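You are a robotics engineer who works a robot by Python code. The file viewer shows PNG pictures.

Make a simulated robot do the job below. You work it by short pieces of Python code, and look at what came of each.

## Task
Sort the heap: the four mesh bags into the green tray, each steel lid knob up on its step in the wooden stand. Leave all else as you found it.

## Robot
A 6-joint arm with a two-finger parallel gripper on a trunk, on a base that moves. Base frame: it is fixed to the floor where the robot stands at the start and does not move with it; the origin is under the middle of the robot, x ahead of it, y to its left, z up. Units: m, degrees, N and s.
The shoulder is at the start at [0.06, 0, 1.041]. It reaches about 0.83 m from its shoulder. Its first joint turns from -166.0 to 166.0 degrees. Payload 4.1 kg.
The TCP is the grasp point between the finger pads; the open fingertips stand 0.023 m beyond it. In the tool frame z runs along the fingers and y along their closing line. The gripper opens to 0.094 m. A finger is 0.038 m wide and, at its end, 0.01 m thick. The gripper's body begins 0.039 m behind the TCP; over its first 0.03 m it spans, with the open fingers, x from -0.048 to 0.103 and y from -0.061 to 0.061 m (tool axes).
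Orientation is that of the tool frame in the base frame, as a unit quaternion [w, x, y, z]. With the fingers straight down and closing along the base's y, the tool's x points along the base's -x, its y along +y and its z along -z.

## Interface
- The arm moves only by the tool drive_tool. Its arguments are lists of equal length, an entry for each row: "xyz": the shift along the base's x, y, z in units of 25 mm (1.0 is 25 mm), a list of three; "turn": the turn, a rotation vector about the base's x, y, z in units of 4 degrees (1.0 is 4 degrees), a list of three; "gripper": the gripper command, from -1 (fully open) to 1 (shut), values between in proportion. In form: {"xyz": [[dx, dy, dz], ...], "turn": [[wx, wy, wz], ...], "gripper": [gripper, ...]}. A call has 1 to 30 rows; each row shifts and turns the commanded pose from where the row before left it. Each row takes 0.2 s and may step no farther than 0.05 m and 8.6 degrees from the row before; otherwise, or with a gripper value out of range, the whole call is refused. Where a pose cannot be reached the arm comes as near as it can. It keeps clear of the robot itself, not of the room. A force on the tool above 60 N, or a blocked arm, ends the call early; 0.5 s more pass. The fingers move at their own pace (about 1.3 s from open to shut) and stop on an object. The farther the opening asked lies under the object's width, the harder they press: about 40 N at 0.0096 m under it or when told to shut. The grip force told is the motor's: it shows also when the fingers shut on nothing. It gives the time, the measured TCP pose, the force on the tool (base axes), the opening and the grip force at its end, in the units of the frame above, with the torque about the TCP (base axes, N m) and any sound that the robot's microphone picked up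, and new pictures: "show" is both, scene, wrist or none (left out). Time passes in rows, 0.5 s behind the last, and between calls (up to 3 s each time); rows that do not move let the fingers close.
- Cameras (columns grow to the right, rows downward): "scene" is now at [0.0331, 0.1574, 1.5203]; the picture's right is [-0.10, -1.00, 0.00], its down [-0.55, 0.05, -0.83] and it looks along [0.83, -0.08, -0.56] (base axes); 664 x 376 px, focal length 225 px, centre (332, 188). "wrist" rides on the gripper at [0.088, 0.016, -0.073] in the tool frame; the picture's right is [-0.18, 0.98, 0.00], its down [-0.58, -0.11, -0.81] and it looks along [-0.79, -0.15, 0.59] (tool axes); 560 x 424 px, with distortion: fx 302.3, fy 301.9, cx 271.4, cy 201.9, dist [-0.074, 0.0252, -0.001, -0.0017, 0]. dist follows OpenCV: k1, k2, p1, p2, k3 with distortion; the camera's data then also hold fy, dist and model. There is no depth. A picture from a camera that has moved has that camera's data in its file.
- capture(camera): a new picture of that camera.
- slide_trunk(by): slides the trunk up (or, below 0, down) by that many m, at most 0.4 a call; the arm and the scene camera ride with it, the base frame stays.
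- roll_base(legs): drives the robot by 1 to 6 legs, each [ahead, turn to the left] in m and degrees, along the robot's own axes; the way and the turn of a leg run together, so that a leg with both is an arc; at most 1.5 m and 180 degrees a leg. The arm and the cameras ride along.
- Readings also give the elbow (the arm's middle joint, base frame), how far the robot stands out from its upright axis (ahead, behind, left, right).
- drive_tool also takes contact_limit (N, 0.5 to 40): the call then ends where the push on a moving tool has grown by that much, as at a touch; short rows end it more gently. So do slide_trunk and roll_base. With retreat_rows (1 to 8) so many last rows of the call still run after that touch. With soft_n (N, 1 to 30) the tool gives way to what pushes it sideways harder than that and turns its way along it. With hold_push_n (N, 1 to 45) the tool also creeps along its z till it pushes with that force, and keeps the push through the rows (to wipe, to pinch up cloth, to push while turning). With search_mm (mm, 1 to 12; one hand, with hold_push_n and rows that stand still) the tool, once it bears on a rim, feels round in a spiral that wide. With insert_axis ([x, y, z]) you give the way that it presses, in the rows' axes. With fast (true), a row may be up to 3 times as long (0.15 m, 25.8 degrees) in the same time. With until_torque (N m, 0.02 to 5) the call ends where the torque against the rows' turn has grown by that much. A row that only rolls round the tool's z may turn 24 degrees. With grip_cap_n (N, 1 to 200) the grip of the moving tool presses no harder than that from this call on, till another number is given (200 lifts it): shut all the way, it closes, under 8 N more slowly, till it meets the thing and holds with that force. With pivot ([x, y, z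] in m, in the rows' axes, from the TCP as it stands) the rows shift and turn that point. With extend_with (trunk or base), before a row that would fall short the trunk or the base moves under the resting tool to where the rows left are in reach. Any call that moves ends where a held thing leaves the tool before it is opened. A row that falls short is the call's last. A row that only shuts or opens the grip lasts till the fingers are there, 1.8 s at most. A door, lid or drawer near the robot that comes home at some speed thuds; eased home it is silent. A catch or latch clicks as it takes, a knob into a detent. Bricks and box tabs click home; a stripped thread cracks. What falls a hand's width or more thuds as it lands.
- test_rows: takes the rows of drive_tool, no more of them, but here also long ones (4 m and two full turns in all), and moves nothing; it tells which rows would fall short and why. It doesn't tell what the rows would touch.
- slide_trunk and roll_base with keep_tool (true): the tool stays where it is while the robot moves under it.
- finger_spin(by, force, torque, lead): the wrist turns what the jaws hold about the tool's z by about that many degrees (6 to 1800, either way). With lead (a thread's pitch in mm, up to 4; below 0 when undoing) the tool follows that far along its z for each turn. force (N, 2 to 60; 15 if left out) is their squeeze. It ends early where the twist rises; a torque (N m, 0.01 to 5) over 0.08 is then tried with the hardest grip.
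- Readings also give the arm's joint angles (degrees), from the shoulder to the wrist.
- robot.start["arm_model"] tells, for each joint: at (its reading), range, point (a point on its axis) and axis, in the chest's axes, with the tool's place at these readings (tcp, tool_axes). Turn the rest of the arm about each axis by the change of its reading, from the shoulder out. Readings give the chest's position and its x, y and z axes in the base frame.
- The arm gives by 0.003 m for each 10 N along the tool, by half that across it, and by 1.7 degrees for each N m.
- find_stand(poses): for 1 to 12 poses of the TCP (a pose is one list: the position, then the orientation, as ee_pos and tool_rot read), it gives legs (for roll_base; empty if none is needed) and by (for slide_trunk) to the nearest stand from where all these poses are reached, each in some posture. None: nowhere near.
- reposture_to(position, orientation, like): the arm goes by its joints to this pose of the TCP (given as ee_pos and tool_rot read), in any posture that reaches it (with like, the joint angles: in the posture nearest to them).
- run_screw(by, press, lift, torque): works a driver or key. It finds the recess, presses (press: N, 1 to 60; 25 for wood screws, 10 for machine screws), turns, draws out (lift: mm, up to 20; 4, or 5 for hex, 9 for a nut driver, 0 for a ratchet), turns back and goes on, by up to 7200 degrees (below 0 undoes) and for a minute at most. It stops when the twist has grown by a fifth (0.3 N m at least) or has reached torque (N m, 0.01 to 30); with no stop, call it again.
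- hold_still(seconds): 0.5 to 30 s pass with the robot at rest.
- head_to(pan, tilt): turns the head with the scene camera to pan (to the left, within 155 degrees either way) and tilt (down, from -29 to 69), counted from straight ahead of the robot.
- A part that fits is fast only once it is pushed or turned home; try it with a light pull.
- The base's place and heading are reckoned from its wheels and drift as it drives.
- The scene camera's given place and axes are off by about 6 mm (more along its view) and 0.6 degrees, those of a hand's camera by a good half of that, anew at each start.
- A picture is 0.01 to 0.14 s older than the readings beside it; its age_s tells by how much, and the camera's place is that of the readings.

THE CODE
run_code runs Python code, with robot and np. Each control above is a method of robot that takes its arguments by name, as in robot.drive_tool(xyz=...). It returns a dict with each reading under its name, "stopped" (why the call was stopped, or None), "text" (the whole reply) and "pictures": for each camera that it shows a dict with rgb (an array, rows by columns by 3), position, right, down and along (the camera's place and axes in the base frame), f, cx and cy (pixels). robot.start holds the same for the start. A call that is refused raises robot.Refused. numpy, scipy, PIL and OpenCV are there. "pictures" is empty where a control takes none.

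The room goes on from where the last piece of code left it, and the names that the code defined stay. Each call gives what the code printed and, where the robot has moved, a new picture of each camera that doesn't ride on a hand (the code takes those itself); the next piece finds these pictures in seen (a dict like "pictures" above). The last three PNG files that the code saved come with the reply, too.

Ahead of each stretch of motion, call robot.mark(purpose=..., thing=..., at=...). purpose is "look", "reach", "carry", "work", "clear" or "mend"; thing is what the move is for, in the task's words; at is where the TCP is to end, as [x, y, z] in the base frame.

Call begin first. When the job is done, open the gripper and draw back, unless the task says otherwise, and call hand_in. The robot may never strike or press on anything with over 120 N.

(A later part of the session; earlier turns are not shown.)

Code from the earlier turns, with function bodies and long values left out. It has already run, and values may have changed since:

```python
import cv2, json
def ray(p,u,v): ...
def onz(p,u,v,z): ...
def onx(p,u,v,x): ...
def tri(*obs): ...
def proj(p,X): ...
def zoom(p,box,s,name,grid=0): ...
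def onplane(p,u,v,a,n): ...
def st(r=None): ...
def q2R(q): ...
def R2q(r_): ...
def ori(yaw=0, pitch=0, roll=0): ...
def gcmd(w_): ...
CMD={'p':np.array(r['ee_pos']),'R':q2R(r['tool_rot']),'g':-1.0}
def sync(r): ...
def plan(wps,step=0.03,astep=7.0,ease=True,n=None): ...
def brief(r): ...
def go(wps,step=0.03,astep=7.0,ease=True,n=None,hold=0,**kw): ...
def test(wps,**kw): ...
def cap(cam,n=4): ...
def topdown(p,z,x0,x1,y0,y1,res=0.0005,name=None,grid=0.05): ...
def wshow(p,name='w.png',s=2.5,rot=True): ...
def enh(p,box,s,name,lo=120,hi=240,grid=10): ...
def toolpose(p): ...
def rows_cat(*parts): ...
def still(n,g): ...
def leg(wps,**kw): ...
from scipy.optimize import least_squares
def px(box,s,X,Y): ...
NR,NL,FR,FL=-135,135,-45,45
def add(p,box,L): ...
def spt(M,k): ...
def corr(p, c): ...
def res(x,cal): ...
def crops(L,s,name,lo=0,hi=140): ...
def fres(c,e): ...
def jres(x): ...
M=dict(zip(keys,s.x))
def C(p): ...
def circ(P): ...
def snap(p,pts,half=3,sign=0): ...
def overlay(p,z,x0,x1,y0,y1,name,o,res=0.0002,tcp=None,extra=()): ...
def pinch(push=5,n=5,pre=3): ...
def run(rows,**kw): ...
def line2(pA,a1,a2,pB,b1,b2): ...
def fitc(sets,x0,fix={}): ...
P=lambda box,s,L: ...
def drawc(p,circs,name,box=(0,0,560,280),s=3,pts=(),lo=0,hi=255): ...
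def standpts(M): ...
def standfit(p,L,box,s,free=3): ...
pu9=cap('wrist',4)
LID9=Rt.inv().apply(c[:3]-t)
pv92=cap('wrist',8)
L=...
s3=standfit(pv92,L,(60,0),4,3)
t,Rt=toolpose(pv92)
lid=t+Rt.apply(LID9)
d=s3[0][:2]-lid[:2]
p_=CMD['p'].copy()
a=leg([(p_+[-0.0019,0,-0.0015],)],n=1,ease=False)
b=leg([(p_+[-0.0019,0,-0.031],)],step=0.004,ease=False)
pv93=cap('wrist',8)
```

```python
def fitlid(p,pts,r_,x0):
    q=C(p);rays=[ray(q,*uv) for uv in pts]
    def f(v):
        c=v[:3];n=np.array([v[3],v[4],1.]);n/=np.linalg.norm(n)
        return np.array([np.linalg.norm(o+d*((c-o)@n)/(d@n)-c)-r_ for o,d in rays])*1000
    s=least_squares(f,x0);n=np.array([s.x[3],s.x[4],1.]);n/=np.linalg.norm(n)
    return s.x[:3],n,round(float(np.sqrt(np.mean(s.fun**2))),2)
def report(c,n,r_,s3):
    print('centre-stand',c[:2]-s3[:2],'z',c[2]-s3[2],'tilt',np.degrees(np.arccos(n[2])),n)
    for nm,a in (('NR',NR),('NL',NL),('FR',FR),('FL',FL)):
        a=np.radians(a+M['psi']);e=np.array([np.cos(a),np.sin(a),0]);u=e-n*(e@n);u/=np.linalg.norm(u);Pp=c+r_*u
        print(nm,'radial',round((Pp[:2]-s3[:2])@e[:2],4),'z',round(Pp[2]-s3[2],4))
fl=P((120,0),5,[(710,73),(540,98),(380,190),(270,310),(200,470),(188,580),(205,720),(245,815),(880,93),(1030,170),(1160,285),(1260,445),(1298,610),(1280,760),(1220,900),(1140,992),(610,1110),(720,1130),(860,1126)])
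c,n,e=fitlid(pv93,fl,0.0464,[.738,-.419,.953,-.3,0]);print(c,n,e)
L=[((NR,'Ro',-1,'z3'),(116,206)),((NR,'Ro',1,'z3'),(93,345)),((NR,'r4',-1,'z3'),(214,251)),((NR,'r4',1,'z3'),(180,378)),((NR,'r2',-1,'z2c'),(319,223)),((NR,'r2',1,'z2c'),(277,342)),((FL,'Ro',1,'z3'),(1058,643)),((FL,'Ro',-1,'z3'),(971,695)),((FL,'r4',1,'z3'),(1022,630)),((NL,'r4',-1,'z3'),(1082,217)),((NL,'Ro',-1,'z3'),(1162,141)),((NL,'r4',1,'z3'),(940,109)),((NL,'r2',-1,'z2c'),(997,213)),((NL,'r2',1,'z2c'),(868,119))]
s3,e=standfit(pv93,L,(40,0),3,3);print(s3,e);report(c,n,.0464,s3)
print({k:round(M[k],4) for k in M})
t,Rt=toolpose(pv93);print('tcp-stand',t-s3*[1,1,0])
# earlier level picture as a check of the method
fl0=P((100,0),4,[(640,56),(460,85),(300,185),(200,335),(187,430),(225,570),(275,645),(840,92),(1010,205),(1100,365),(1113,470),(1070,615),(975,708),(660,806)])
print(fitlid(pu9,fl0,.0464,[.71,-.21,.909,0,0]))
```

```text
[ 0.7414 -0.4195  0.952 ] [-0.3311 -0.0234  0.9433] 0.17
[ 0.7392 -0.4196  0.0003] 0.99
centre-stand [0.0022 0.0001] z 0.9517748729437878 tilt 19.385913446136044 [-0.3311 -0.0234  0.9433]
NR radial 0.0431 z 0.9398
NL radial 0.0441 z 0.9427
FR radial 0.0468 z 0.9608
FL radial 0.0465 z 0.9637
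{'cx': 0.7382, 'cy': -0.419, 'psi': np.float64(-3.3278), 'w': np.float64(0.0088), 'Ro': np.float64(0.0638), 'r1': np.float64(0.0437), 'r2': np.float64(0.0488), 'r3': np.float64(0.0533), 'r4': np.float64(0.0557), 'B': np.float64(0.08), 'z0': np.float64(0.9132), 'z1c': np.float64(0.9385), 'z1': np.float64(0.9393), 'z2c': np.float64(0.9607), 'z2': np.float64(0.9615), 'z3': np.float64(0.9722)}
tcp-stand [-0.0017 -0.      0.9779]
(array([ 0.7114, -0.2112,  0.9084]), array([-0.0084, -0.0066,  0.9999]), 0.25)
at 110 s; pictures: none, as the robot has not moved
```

```python
robot.mark(purpose="mend",thing="steel lid (9 cm), tilted on the stand's steps",at=[0.738,-0.419,0.968])
r=run(leg([(CMD['p']+[-0.0035,0,0.0003],)],n=2,ease=False),contact_limit=4)
pv94=cap('wrist',8);print(toolpose(pv94)[0])
def track(pA,pB,uvs,h=9,sr=14):
    A=cv2.cvtColor(pA['rgb'],cv2.COLOR_RGB2GRAY).astype(np.float32);B=cv2.cvtColor(pB['rgb'],cv2.COLOR_RGB2GRAY).astype(np.float32);out=[]
    Ap=cv2.copyMakeBorder(A,40,40,40,40,cv2.BORDER_REPLICATE);Bp=cv2.copyMakeBorder(B,40,40,40,40,cv2.BORDER_REPLICATE)
    for u,v in uvs:
        T=cv2.getRectSubPix(Ap,(2*h+1,2*h+1),(u+40,v+40));Sx=cv2.getRectSubPix(Bp,(2*(h+sr)+1,2*(h+sr)+1),(u+40,v+40))
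        m=cv2.matchTemplate(Sx,T,cv2.TM_CCOEFF_NORMED);m2=cv2.resize(m,None,fx=5,fy=5,interpolation=cv2.INTER_CUBIC);j,i=np.unravel_index(m2.argmax(),m2.shape)
        out.append((u+(i+.5)/5-.5-sr,v+(j+.5)/5-.5-sr,m.max()))
    return np.array(out)
L93=[(k,px((40,0),3,*xy)) for k,xy in L]
def stand_by_track(pA,LA,pB,sr=14):
    tr=track(pA,pB,[uv for k,uv in LA],sr=sr);LB=[(k,(u,v)) for (k,_),(u,v,q) in zip(LA,tr) if q>0.85]
    s3,e=standfit(pB,[(k,(u+.5,v+.5)) for k,(u,v) in LB],(0,0),1,3);return s3,e,LB
s3,e,L94=stand_by_track(pv93,L93,pv94);t,Rt=toolpose(pv94);print(s3,e,len(L94),'tcp-stand',t-s3)
enh(pv94,(120,0,420,250),5,'w.png',10,170,10)
```

```text
err [ 0.0022  0.0004 -0.0007]
stop None | pos [0.7362, -0.4184, 0.9795] ypr [-4.  -0.1 -0.1] F [1.8, -1.4, 1.7] T [0.0, -0.03, -0.01] open 0.0241 12.6 elbow [0.4248, -0.2813, 1.1456] chest [0.1642, -0.1897, 0.9222] J [20.0, 38.1, 0.0, 56.1, -0.2, 86.0, -19.7]
  > joints allow a turn about the tool's z of: [190.0, -150.0]
[ 0.7357 -0.4181  0.9797]
[ 0.7382 -0.4184  0.0015] 1.21 13 tcp-stand [-0.0025  0.0003  0.9782]
at 111 s; pictures: scene, w.png
```

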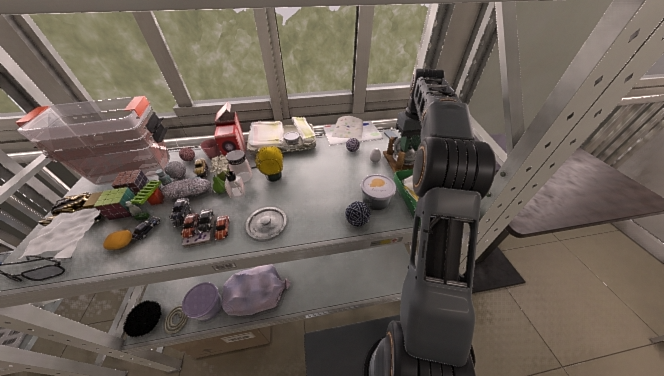

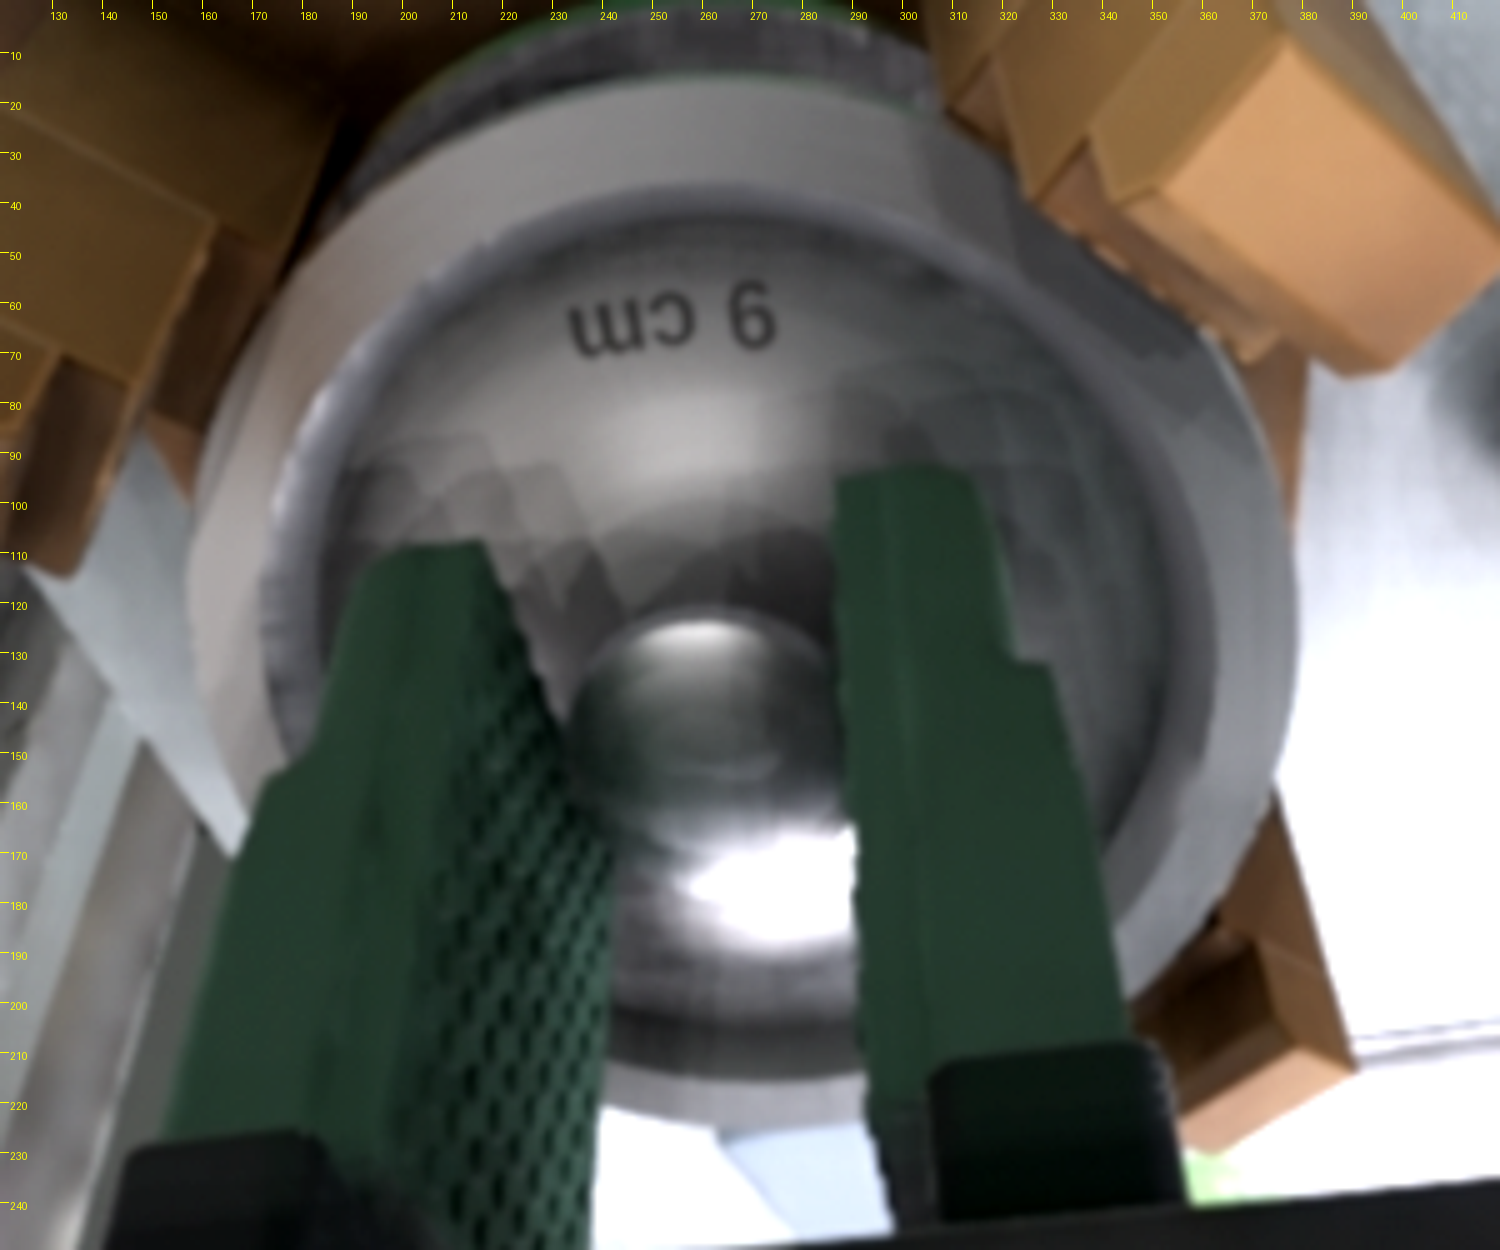

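```python
r=run(leg([(CMD['p']+[0.0005,0,0.004],)],n=1,ease=False),contact_limit=5)
pv95=cap('wrist',8);print(toolpose(pv95)[0])
s3,e,L95=stand_by_track(pv93,L93,pv95);t,Rt=toolpose(pv95);print(s3,e,len(L95),'tcp-stand',t-s3)
c,n,e=fitlid(pv95,fl,0.0464,[.738,-.419,.953,-.3,0]);report(c,n,.0464,s3)
enh(pv95,(120,0,420,250),5,'w.png',10,170,10)
```

```text
err [-0.0006  0.0013 -0.0004]
stop None | pos [0.735, -0.4173, 0.9834] ypr [-3.9 -0.3 -0. ] F [0.8, -0.4, -1.0] T [-0.01, -0.02, 0.01] open 0.0241 12.4 elbow [0.4248, -0.2813, 1.1456] chest [0.1641, -0.1897, 0.9222] J [20.0, 38.1, 0.0, 55.5, -0.3, 86.8, -19.7]
  > joints allow a turn about the tool's z of: [190.0, -150.0]
[ 0.7361 -0.4196  0.9844]
[ 0.7394 -0.4204  0.0035] 1.69 11 tcp-stand [-0.0032  0.0008  0.9808]
centre-stand [0.0006 0.0009] z 0.9550071724046819 tilt 19.42907511716835 [-0.3319 -0.0226  0.9431]
NR radial 0.0437 z 0.9431
NL radial 0.0457 z 0.9459
FR radial 0.0452 z 0.9641
FL radial 0.0458 z 0.9669
at 112 s; pictures: scene, w.png
```

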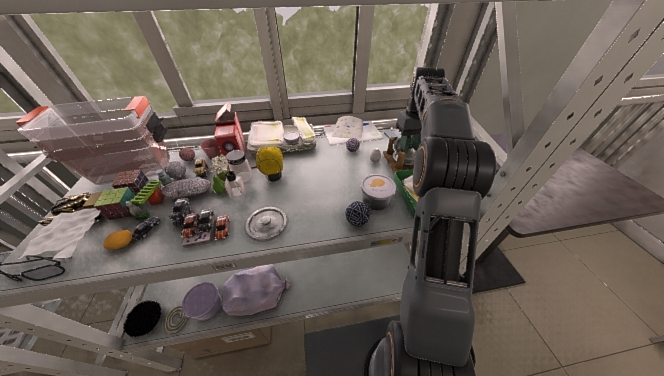

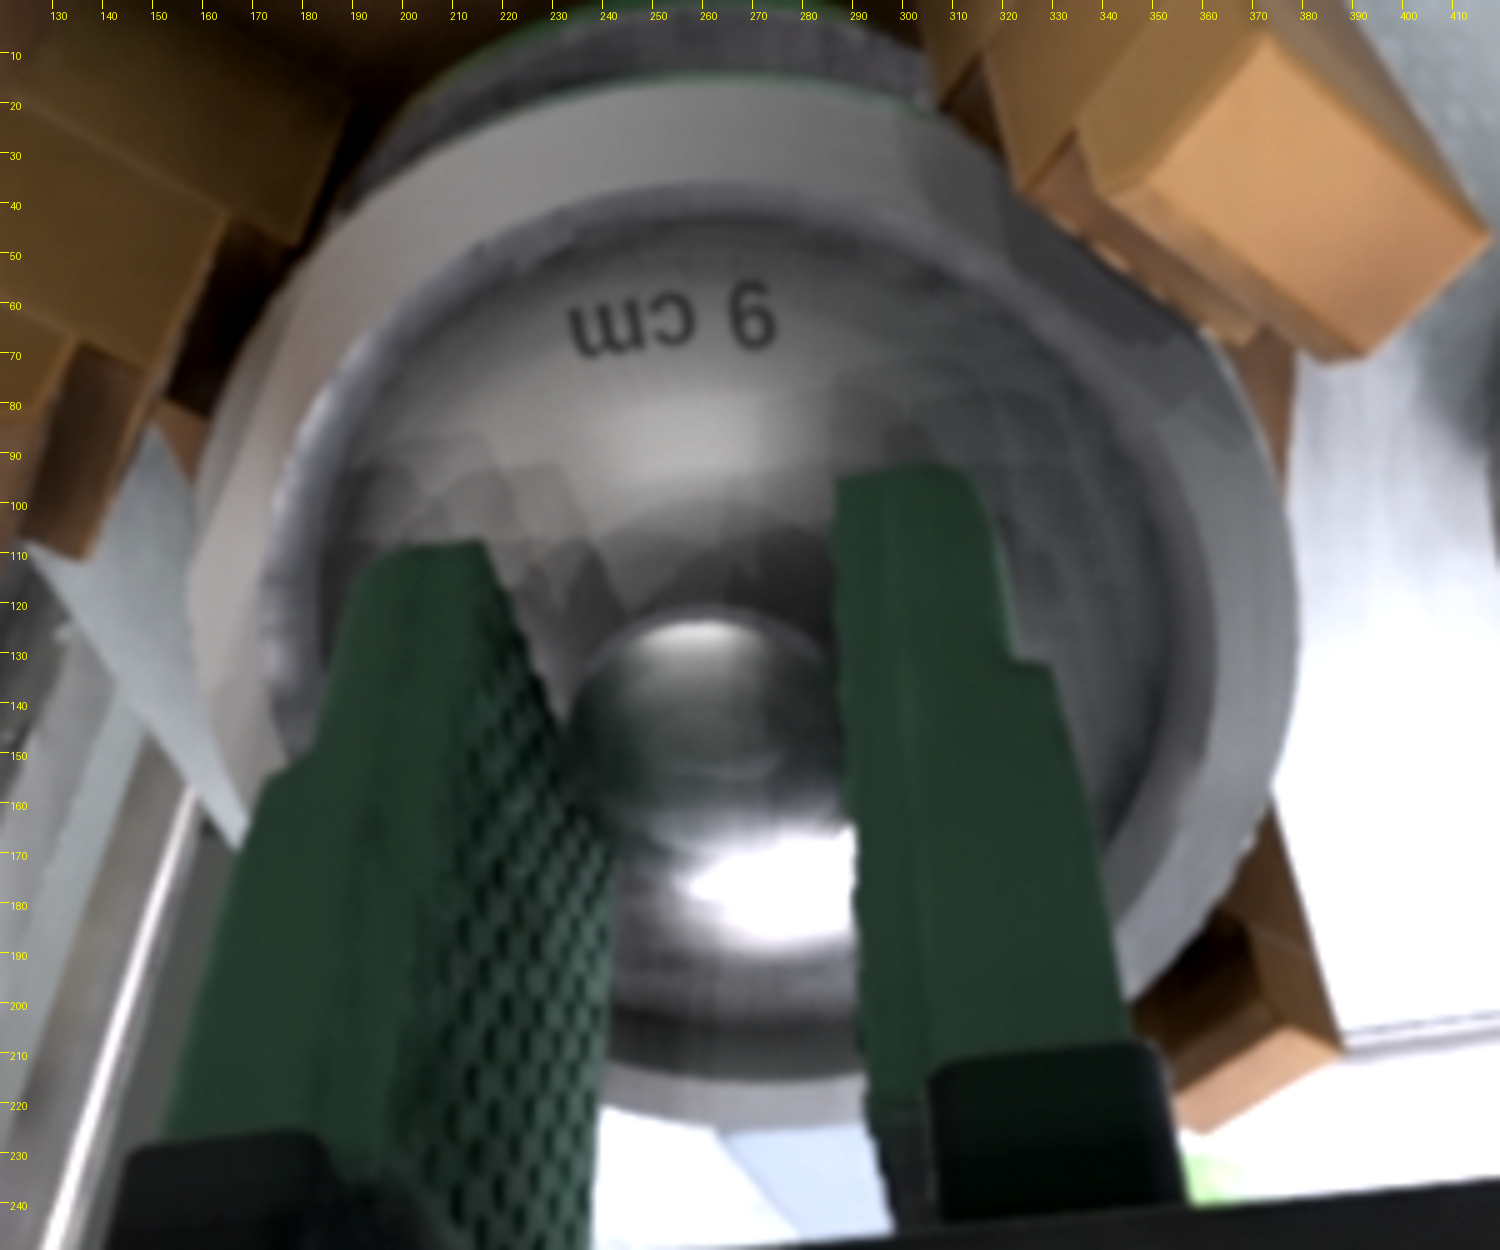

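```python
p_=CMD['p'].copy()
a=leg([(p_+[-0.002,-0.001,0.0],)],n=1,ease=False);b=leg([(p_+[-0.002,-0.001,-0.0045],)],n=2,ease=False)
r=run(rows_cat(a,b),contact_limit=4)
pv96=cap('wrist',8);print(toolpose(pv96)[0])
s3,e,L96=stand_by_track(pv93,L93,pv96);t,Rt=toolpose(pv96);print(s3,e,len(L96),'tcp-stand',t-s3)
def edgefit(p,c,n,r_,mask,it=3,sr=5):
    q=C(p);G=cv2.GaussianBlur(p['rgb'].astype(np.float32),(0,0),0.8)
    for _ in range(it):
        u=np.cross(n,[0,1,0]);u/=np.linalg.norm(u);v=np.cross(n,u);a=np.linspace(0,2*np.pi,120,endpoint=False)
        uv=proj(q,c+r_*(np.outer(np.cos(a),u)+np.outer(np.sin(a),v)));pts=[]
        for i in range(len(a)):
            if not mask(*uv[i]): continue
            tg=uv[(i+1)%120]-uv[i-1];nn=np.array([tg[1],-tg[0]]);nn/=np.linalg.norm(nn)
            s=np.arange(-sr,sr+.01,.25);X=uv[i]+np.outer(s,nn)
            I=cv2.remap(G,X[:,0:1].astype(np.float32),X[:,1:2].astype(np.float32),cv2.INTER_LINEAR)[:,0]
            g=np.linalg.norm(np.gradient(I,axis=0),axis=1);j=g.argmax()
            if g[j]>1.2 and 0<j<len(s)-1: pts.append(X[j])
        rays=[ray(q,*x) for x in pts]
        def f(w_):
            m=np.array([w_[3],w_[4],1.]);m/=np.linalg.norm(m)
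            return np.array([np.linalg.norm(o+d*((w_[:3]-o)@m)/(d@m)-w_[:3])-r_ for o,d in rays])*1000
        s_=least_squares(f,np.r_[c,n[:2]/n[2]],loss='soft_l1',f_scale=.2);c=s_.x[:3];n=np.array([s_.x[3],s_.x[4],1.]);n/=np.linalg.norm(n)
    return c,n,len(pts),round(float(np.median(abs(s_.fun))),2)
nofinger=lambda u,v: 2<v<235 and not (v>100 and 163-(v-150)*.3<u<247 and v>150) and not (v>150 and 285<u<345+(v-200)*.2)
c,n,e=fitlid(pv96,fl,0.0464,[.738,-.419,.953,-.3,0]);c,n,k,e=edgefit(pv96,c,n,.0464,nofinger);print(k,e);report(c,n,.0464,s3)
enh(pv96,(120,0,420,250),5,'w.png',10,170,10)
```

```text
err [ 0.0011 -0.     -0.0014]
stop None | pos [0.7344, -0.419, 0.9777] ypr [-3.9 -0.3 -0.1] F [0.0, -0.2, 1.4] T [-0.02, 0.07, 0.02] open 0.0241 12.0 elbow [0.4239, -0.2818, 1.1464] chest [0.1642, -0.1896, 0.9222] J [20.1, 37.9, 0.0, 56.7, -0.3, 85.9, -19.8]
  > joints allow a turn about the tool's z of: [190.0, -150.0]
[ 0.7324 -0.4197  0.9786]
[ 0.7367 -0.4192  0.0014] 2.13 10 tcp-stand [-0.0043 -0.0005  0.9772]
71 0.15
centre-stand [-0.0021 -0.0002] z 0.9534938284575178 tilt 11.512016777495107 [-0.1995 -0.0049  0.9799]
NR radial 0.0475 z 0.9465
NL radial 0.0473 z 0.9476
FR radial 0.0447 z 0.9594
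FL radial 0.0442 z 0.9605
at 113 s; pictures: scene, w.png
```

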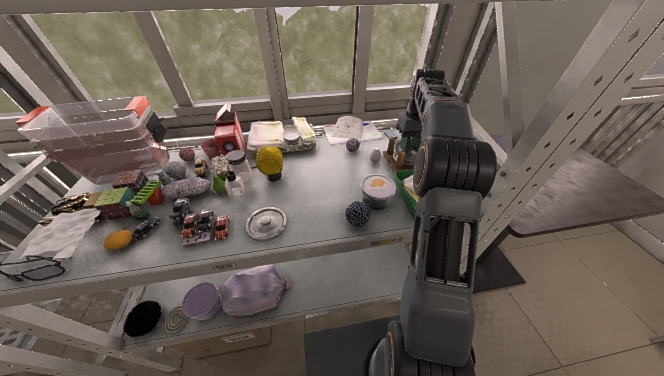

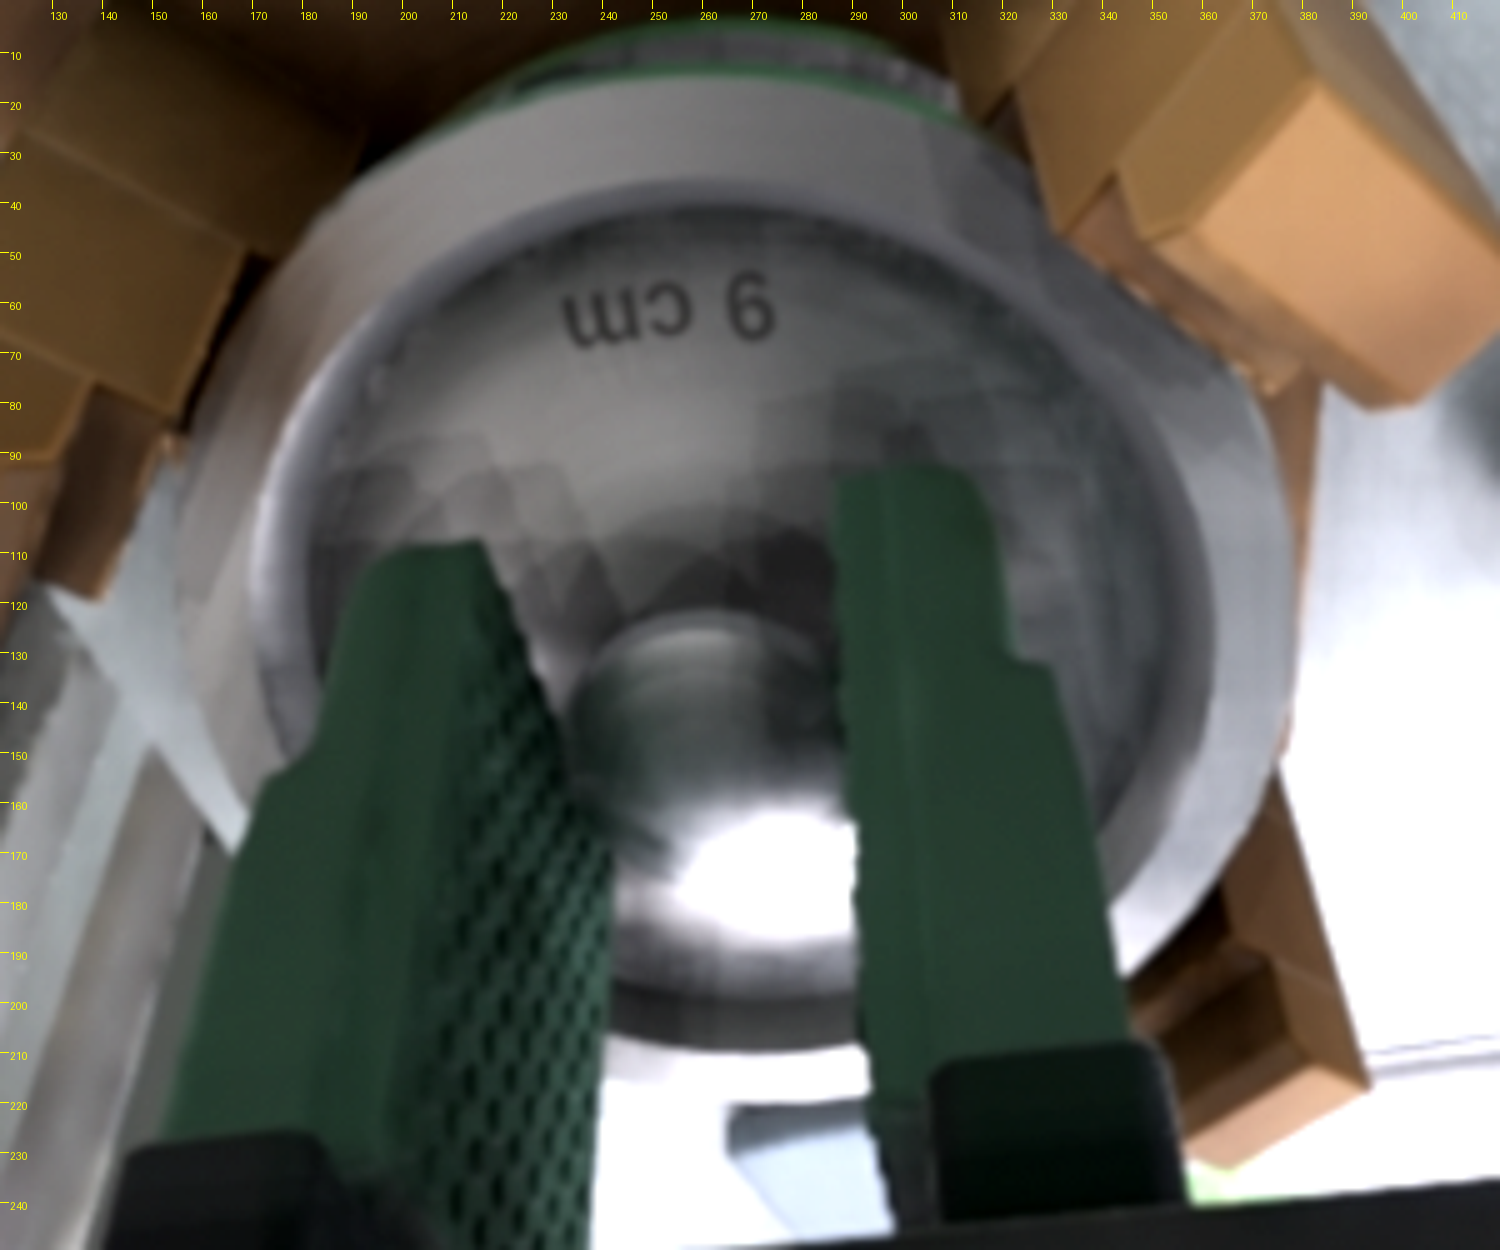

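```python
fl2=P((120,0),5,[(710,67),(540,93),(380,170),(265,290),(195,440),(177,580),(200,720),(238,815),(880,90),(1010,152),(1255,420),(1292,610),(1278,755),(1222,885),(1130,975),(740,1104),(860,1098)])
c,n,e=fitlid(pv96,fl2,0.0464,[.738,-.419,.953,-.3,0]);print(e)
L=[((NR,'r2',-1,'z2c'),(178,415)),((NR,'r2',1,'z2c'),(100,600)),((NR,'r3',-1,'z2'),(95,383)),((NR,'r2',-1,'z1'),(245,252)),((FL,'Ro',1,'z3'),(1375,1087)),((FL,'Ro',-1,'z3'),(1228,1170)),((FL,'r4',1,'z3'),(1310,1060)),((NL,'r4',-1,'z3'),(1415,403)),((NL,'Ro',1,'z3'),(1318,90)),((NL,'r4',1,'z3'),(1190,230)),((NL,'r2',-1,'z2c'),(1277,395)),((NL,'r2',1,'z2c'),(1060,237))]
s3,e=standfit(pv96,L,(120,0),5,3);t,Rt=toolpose(pv96);print(s3,e,'tcp-stand',t-s3);report(c,n,.0464,s3)
```

```text
0.29
[ 0.7375 -0.4188  0.0004] 1.08 tcp-stand [-0.005  -0.0009  0.9782]
centre-stand [-0.0019 -0.0006] z 0.9525359024028636 tilt 14.599159057472738 [-0.2517 -0.0138  0.9677]
NR radial 0.0473 z 0.9435
NL radial 0.0466 z 0.9454
FR radial 0.0451 z 0.9597
FL radial 0.0436 z 0.9616
at 113 s; pictures: none, as the robot has not moved
```

```python
p_=CMD['p'].copy()
a=leg([(p_+[0.0018,0.0002,-0.002],)],n=1,ease=False);b=leg([(p_+[0.0045,0.0005,-0.009],)],n=3,ease=False);c_=leg([(p_+[0.0045,0.0005,-0.013],)],n=2,ease=False)
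r=run(rows_cat(a,b,c_),contact_limit=4)
pv97=cap('wrist',8);print(toolpose(pv97)[0])
enh(pv97,(100,0,440,250),4,'w.png',10,190,10)
```

```text
err [-0.0004 -0.0002  0.0042]
stop stopped in row 6: the force on the tool changed by as much as was asked; the commanded pose now lies on the row's line, as far along as the tool got | pos [0.738, -0.4187, 0.9696] ypr [-3.8 -0.3 -0.1] F [-0.8, 1.6, 0.8] T [0.01, 0.0, 0.02] open 0.024 11.6 elbow [0.426, -0.2818, 1.1411] chest [0.1641, -0.1895, 0.9221] J [20.0, 38.8, 0.0, 56.6, -0.3, 85.0, -19.8]
  > joints allow a turn about the tool's z of: [190.0, -150.0]
  > stopped in row 6: the force on the tool changed by as much as was asked; the commanded pose now lies on the row's line, as far along as the tool got
[ 0.7358 -0.4196  0.9705]
at 115 s; pictures: scene, w.png
```

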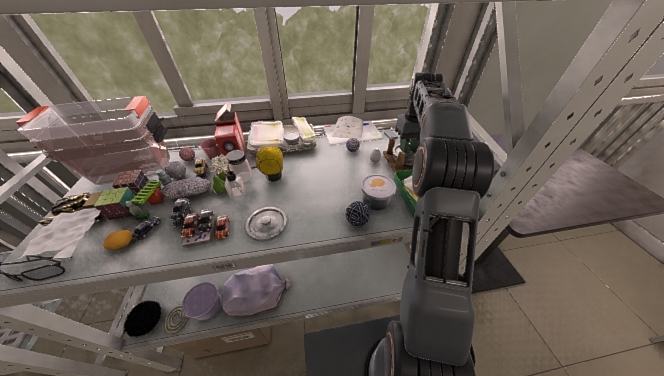

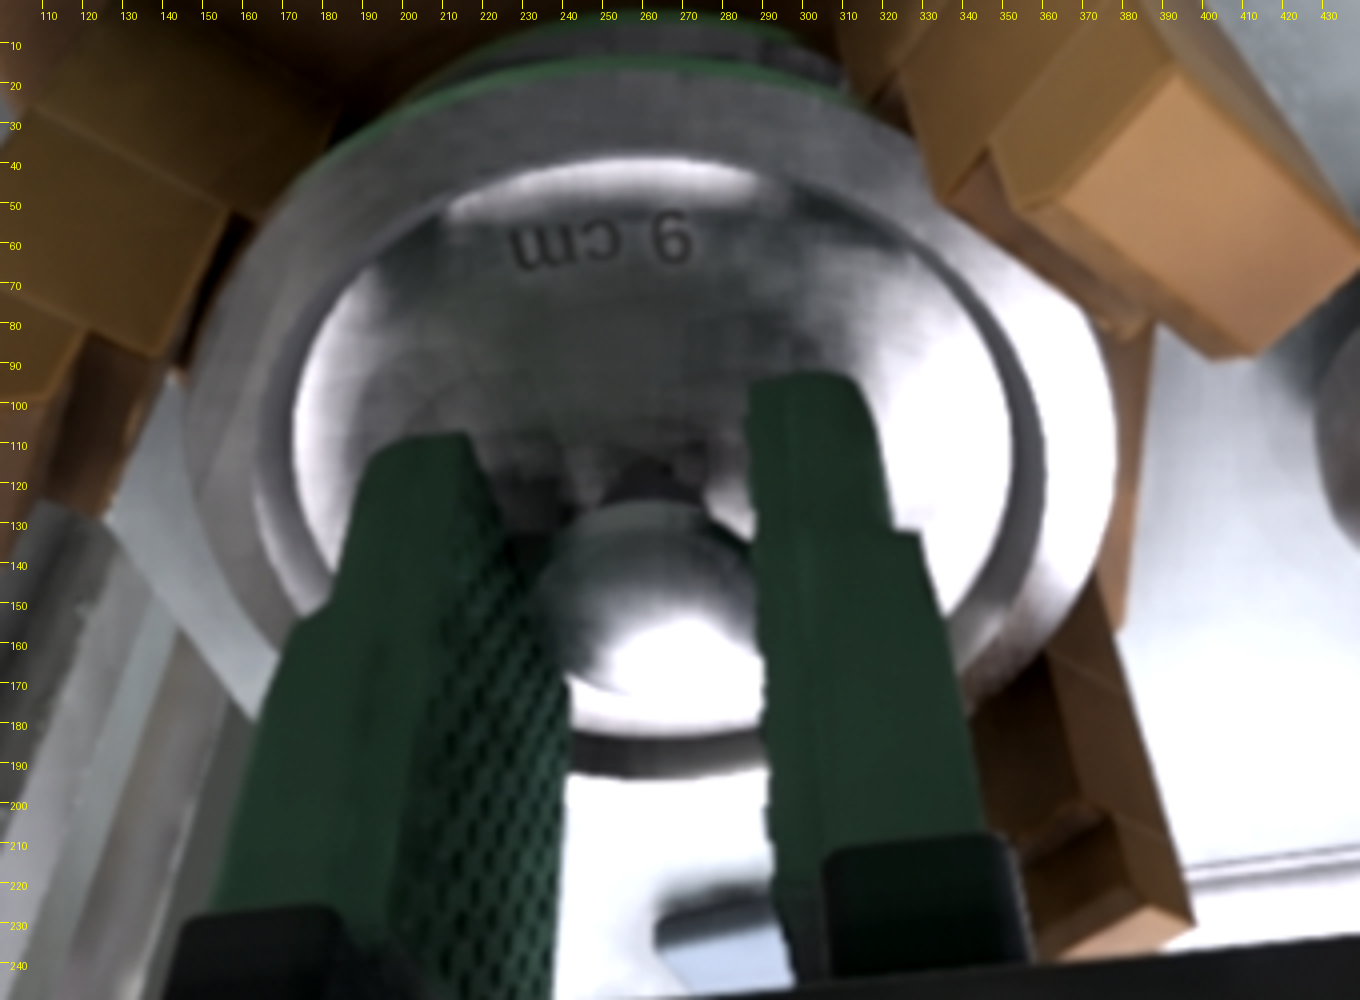

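```python
fl3=P((100,0),4,[(640,56),(460,85),(300,183),(205,320),(183,430),(220,570),(272,650),(840,95),(1095,335),(1117,470),(1075,612),(985,700)])
c,n,e=fitlid(pv97,fl3,0.0464,[.738,-.419,.943,0,0]);print(e)
L=[((NR,'r2',-1,'z2c'),(160,358)),((NR,'r2',1,'z2c'),(103,518)),((NR,'r3',-1,'z2'),(87,332)),((NR,'r2',-1,'z1'),(228,210)),((FL,'Ro',1,'z3'),(1198,925)),((FL,'r4',1,'z3'),(1148,905)),((NL,'r4',-1,'z3'),(1255,357)),((NL,'Ro',1,'z3'),(1177,75)),((NL,'r4',1,'z3'),(1060,200)),((NL,'r2',-1,'z2c'),(1125,342)),((NL,'r2',1,'z2c'),(942,203))]
s3,e=standfit(pv97,L,(100,0),4,3);t,Rt=toolpose(pv97);print(s3,e,'tcp-stand',t-s3);report(c,n,.0464,s3)
```

```text
0.29
[ 0.7369 -0.4188  0.0018] 0.89 tcp-stand [-0.0011 -0.0008  0.9686]
centre-stand [-0.0008 -0.0004] z 0.9430114601728196 tilt 0.35710030929150144 [-0.0053  0.0032  1.    ]
NR radial 0.0472 z 0.9429
NL radial 0.0466 z 0.9427
FR radial 0.0462 z 0.9433
FL radial 0.0456 z 0.9431
at 115 s; pictures: none, as the robot has not moved
```

```python
ps=cap('scene',6)
f10=P((220,110),7,[(345,677),(430,700),(470,770),(440,855),(370,898),(290,912),(210,885),(179,820),(200,750),(270,695)])
c10,e=fitc([(ps,f10)],[.57,.045,.91,.05],dict(z=.9085));print(c10,e)
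# bias of the scene camera, from the small lid as it lay
f8=P((220,110),7,[(620,404),(690,420),(714,465),(690,510),(612,534),(545,515),(524,475),(550,425)])
c8,e=fitc([(ps,f8)],[.73,-.09,.91,.04],dict(z=.9085));print(c8,e)
c10[:2]+=np.array([0.7325,-0.088])-c8[:2];print(c10)
robot.mark(purpose="clear",thing="steel lid (9 cm) in the stand",at=[0.73,-0.41,1.02])
CMD['g']=gcmd(0.04)
r=run(rows_cat(still(3,CMD['g']),leg([(CMD['p']+[0,0,0.03],),([0.728,-0.41,1.02],)],step=0.025,ease=False)))
px2=cap('wrist',4);drawc(px2,[(0.7375,-0.419,0.943,0.0464)],'a.png',(80,0,440,260),3,(),0,230)
robot.mark(purpose="reach",thing="steel lid (10 cm)",at=[c10[0],c10[1],0.935])
r=run(leg([([0.645,-0.16,1.025],),([c10[0]+0.003,c10[1]-0.012,0.99],None,gcmd(0.042)),([c10[0],c10[1],0.957],)],step=0.04))
pt10=cap('wrist',4);print(toolpose(pt10)[0])
drawc(pt10,[(c10[0],c10[1],.9085,.0514),(c10[0],c10[1],0.9185,0.013)],'w.png',(100,0,440,220),4)
```

```text
[0.5759 0.0449 0.9085 0.0534] 0.85
[ 0.7263 -0.0889  0.9085  0.0435] 0.58
[0.5822 0.0458 0.9085 0.0534]
  err [-0.001   0.0009  0.0013]
stop None | pos [0.727, -0.4091, 1.0213] ypr [-3.8 -0.3 -0.2] F [-0.5, -0.2, 0.9] T [-0.02, 0.0, 0.0] open 0.0398 0.2 elbow [0.4182, -0.2775, 1.1519] chest [0.164, -0.1897, 0.9222] J [19.4, 36.1, 0.0, 52.3, -0.3, 92.0, -19.2]
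  > joints allow a turn about the tool's z of: [190.0, -150.0]
  err [-0.0011 -0.0009 -0.0008]
stop None | pos [0.5811, 0.0449, 0.9562] ypr [-3.9 -0.1 -0.2] F [-0.2, -0.5, 0.5] T [-0.01, -0.03, 0.02] open 0.0419 0.0 elbow [0.3077, -0.1375, 1.2206] chest [0.1641, -0.1896, 0.9222] J [-37.4, 12.4, 0.0, 98.3, -0.1, 69.6, 37.6]
  > joints allow a turn about the tool's z of: [130.0, -210.0]
[0.5813 0.044  0.9566]
at 120 s; pictures: scene, a.png, w.png
```

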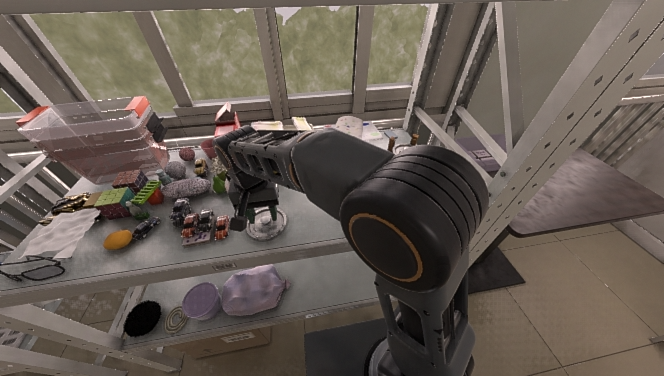

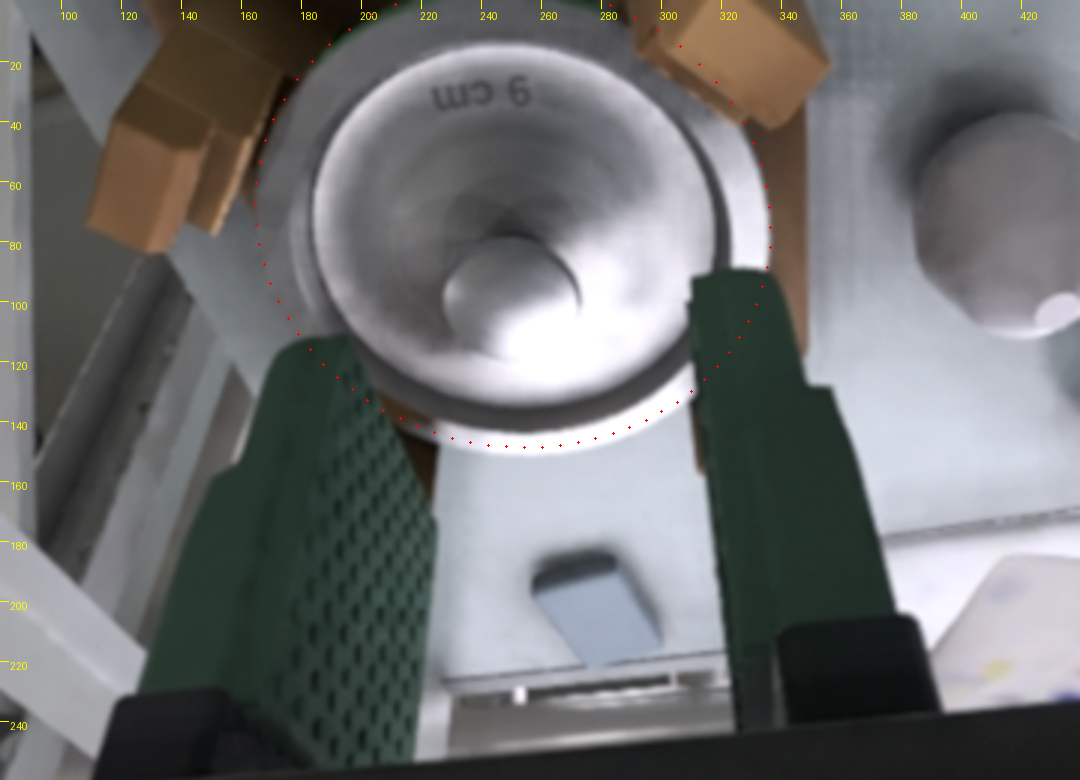

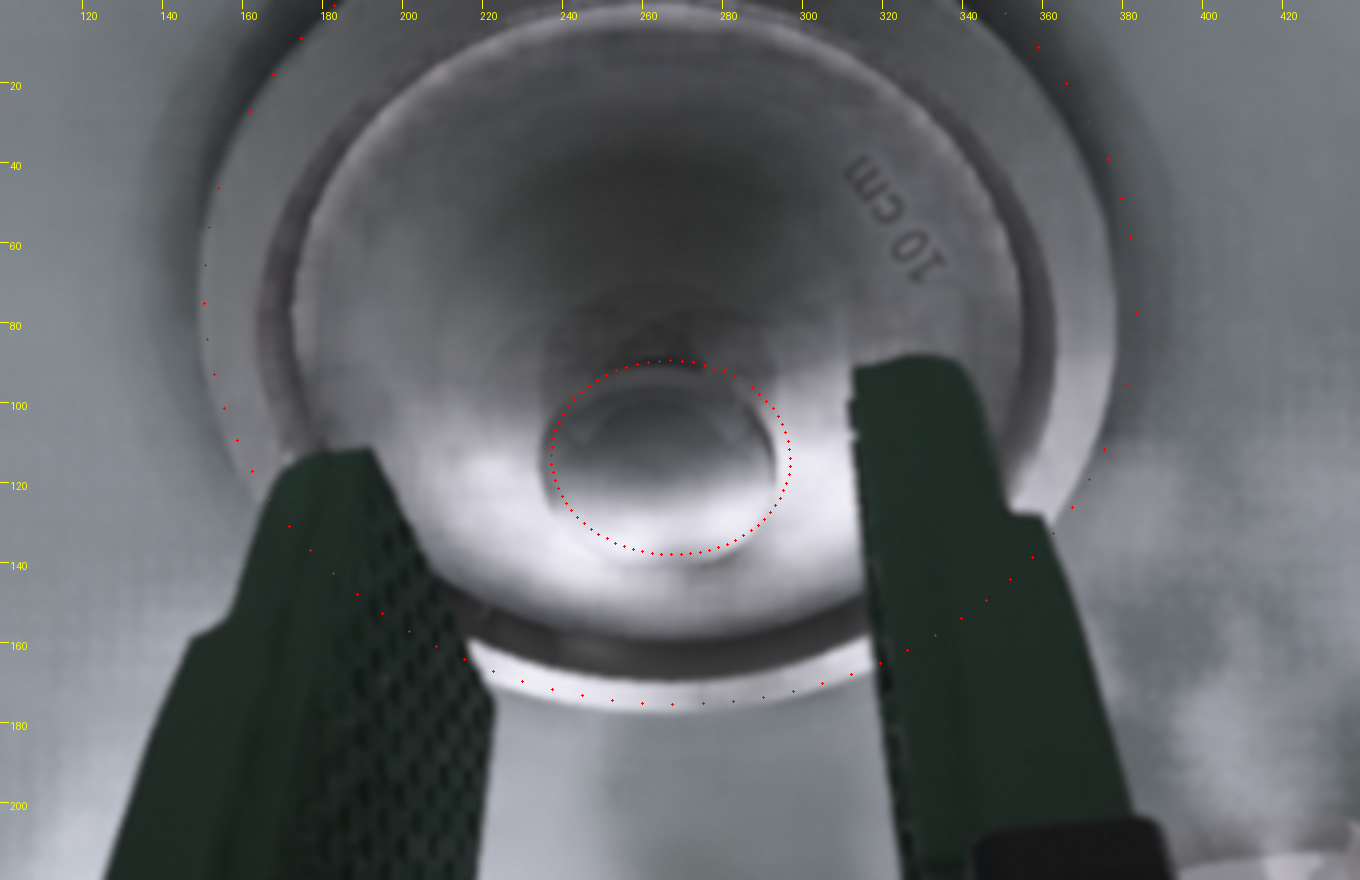

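```python
fl=P((100,0),4,[(335,2),(245,108),(205,220),(198,320),(215,410),(262,497),(992,2),(1075,120),(1112,250),(1116,350),(1095,440),(1055,512),(660,713),(490,682),(850,673)])
c,e=fitc([(C(pt10),fl)],[.58,.045,.91,.05],dict(z=.9088));t,_=toolpose(pt10);print(c,e,c[:3]-t)
r=run(leg([(CMD['p']+[c[0]-t[0],c[1]-t[1],-0.0212],)],step=0.007,ease=False),contact_limit=5)
r=run(still(1,1.0),grip_cap_n=30)
pu10=cap('wrist',4);zoom(pu10,(100,0,440,240),4,'w.png',20);print(toolpose(pu10)[0])
```

```text
[0.5824 0.0443 0.9088 0.0513] 0.65 [ 0.0012  0.0004 -0.0478]
  err [ 0.0022 -0.0012 -0.0011]
stop None | pos [0.585, 0.0445, 0.9343] ypr [-3.9 -0.1 -0.2] F [0.3, 0.3, -0.1] T [0.03, -0.01, 0.02] open 0.0419 0.0 elbow [0.3175, -0.1335, 1.2152] chest [0.1641, -0.1896, 0.9222] J [-37.1, 13.9, 0.0, 100.0, -0.1, 66.4, 37.3]
  > joints allow a turn about the tool's z of: [130.0, -210.0]
  err [-0.0002 -0.001   0.0008]
stop None | pos [0.5837, 0.0441, 0.9357] ypr [-3.9 -0.2 -0.4] F [0.6, 0.0, -0.1] T [0.01, -0.01, 0.01] open 0.025 27.8 elbow [0.3138, -0.1338, 1.2172] chest [0.1641, -0.1896, 0.9222] J [-37.0, 13.8, 0.0, 100.0, -0.1, 66.5, 37.3]
  > mean force: [0.2, 0.11, 0.23]
  > joints allow a turn about the tool's z of: [130.0, -210.0]
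[0.5841 0.043  0.9367]
at 123 s; pictures: scene, w.png
```

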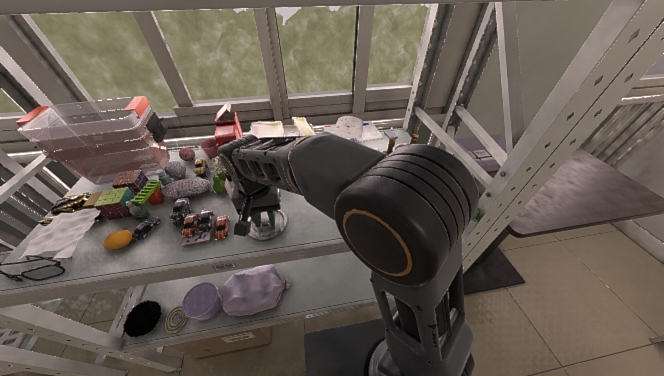

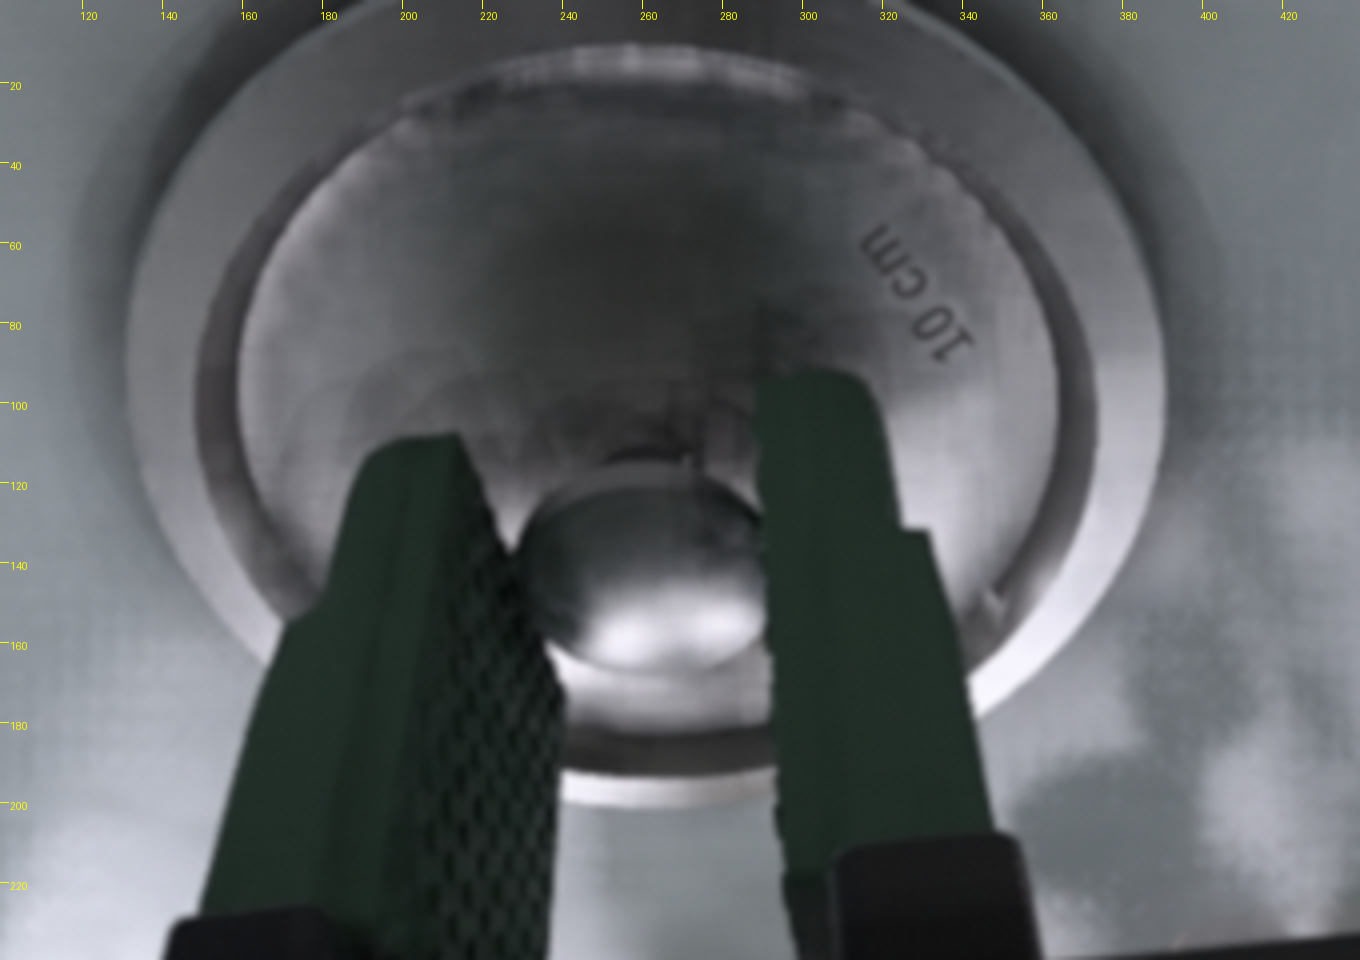

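```python
fl10=P((100,0),4,[(362,2),(245,85),(160,210),(127,350),(137,480),(190,590),(262,665),(875,2),(1040,100),(1135,240),(1167,400),(1145,530),(1085,630),(985,715),(660,809),(570,801),(765,800)])
c,n,e=fitlid(pu10,fl10,0.0514,[.58,.044,.909,0,0]);t,Rt=toolpose(pu10);LID10=Rt.inv().apply(c-t);print(c,n,e,LID10)
print(fitc([(C(pu10),fl10)],[.58,.045,.91,.05],dict(z=.9098)))
robot.mark(purpose="carry",thing="steel lid (10 cm) to the top step of the stand",at=[0.74,-0.419,0.992])
off=ori(-4).apply(LID10);tgt=np.array([0.738,-0.419,1.017])-off*[1,1,0];print(tgt)
r=run(leg([([0.59,0.03,0.99],),([0.66,-0.17,1.03],),([0.728,-0.385,1.028],),(tgt,ori(-4))],step=0.035))
pv10=cap('wrist',8);print(toolpose(pv10)[0])
drawc(pv10,[],'w.png',(80,0,440,260),4,standpts(M),0,220)
```

```text
[0.5825 0.0433 0.9095] [ 0.0072 -0.005   1.    ] 0.29 [0.0016 0.0003 0.0271]
(array([0.5821, 0.0435, 0.9098, 0.0511]), 0.32)
[ 0.7396 -0.4194  1.017 ]
  err [ 0.0018  0.0012 -0.0006]
stop None | pos [0.7414, -0.4182, 1.0164] ypr [-3.9 -0.1 -0.3] F [0.5, 0.8, -0.2] T [-0.01, 0.0, -0.03] open 0.025 27.0 elbow [0.4375, -0.2829, 1.1319] chest [0.1641, -0.1896, 0.9222] J [19.8, 40.9, 0.0, 45.0, -0.3, 94.2, -19.6]
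  > joints allow a turn about the tool's z of: [190.0, -150.0]
[ 0.7403 -0.4189  1.0172]
at 126 s; pictures: scene, w.png
```

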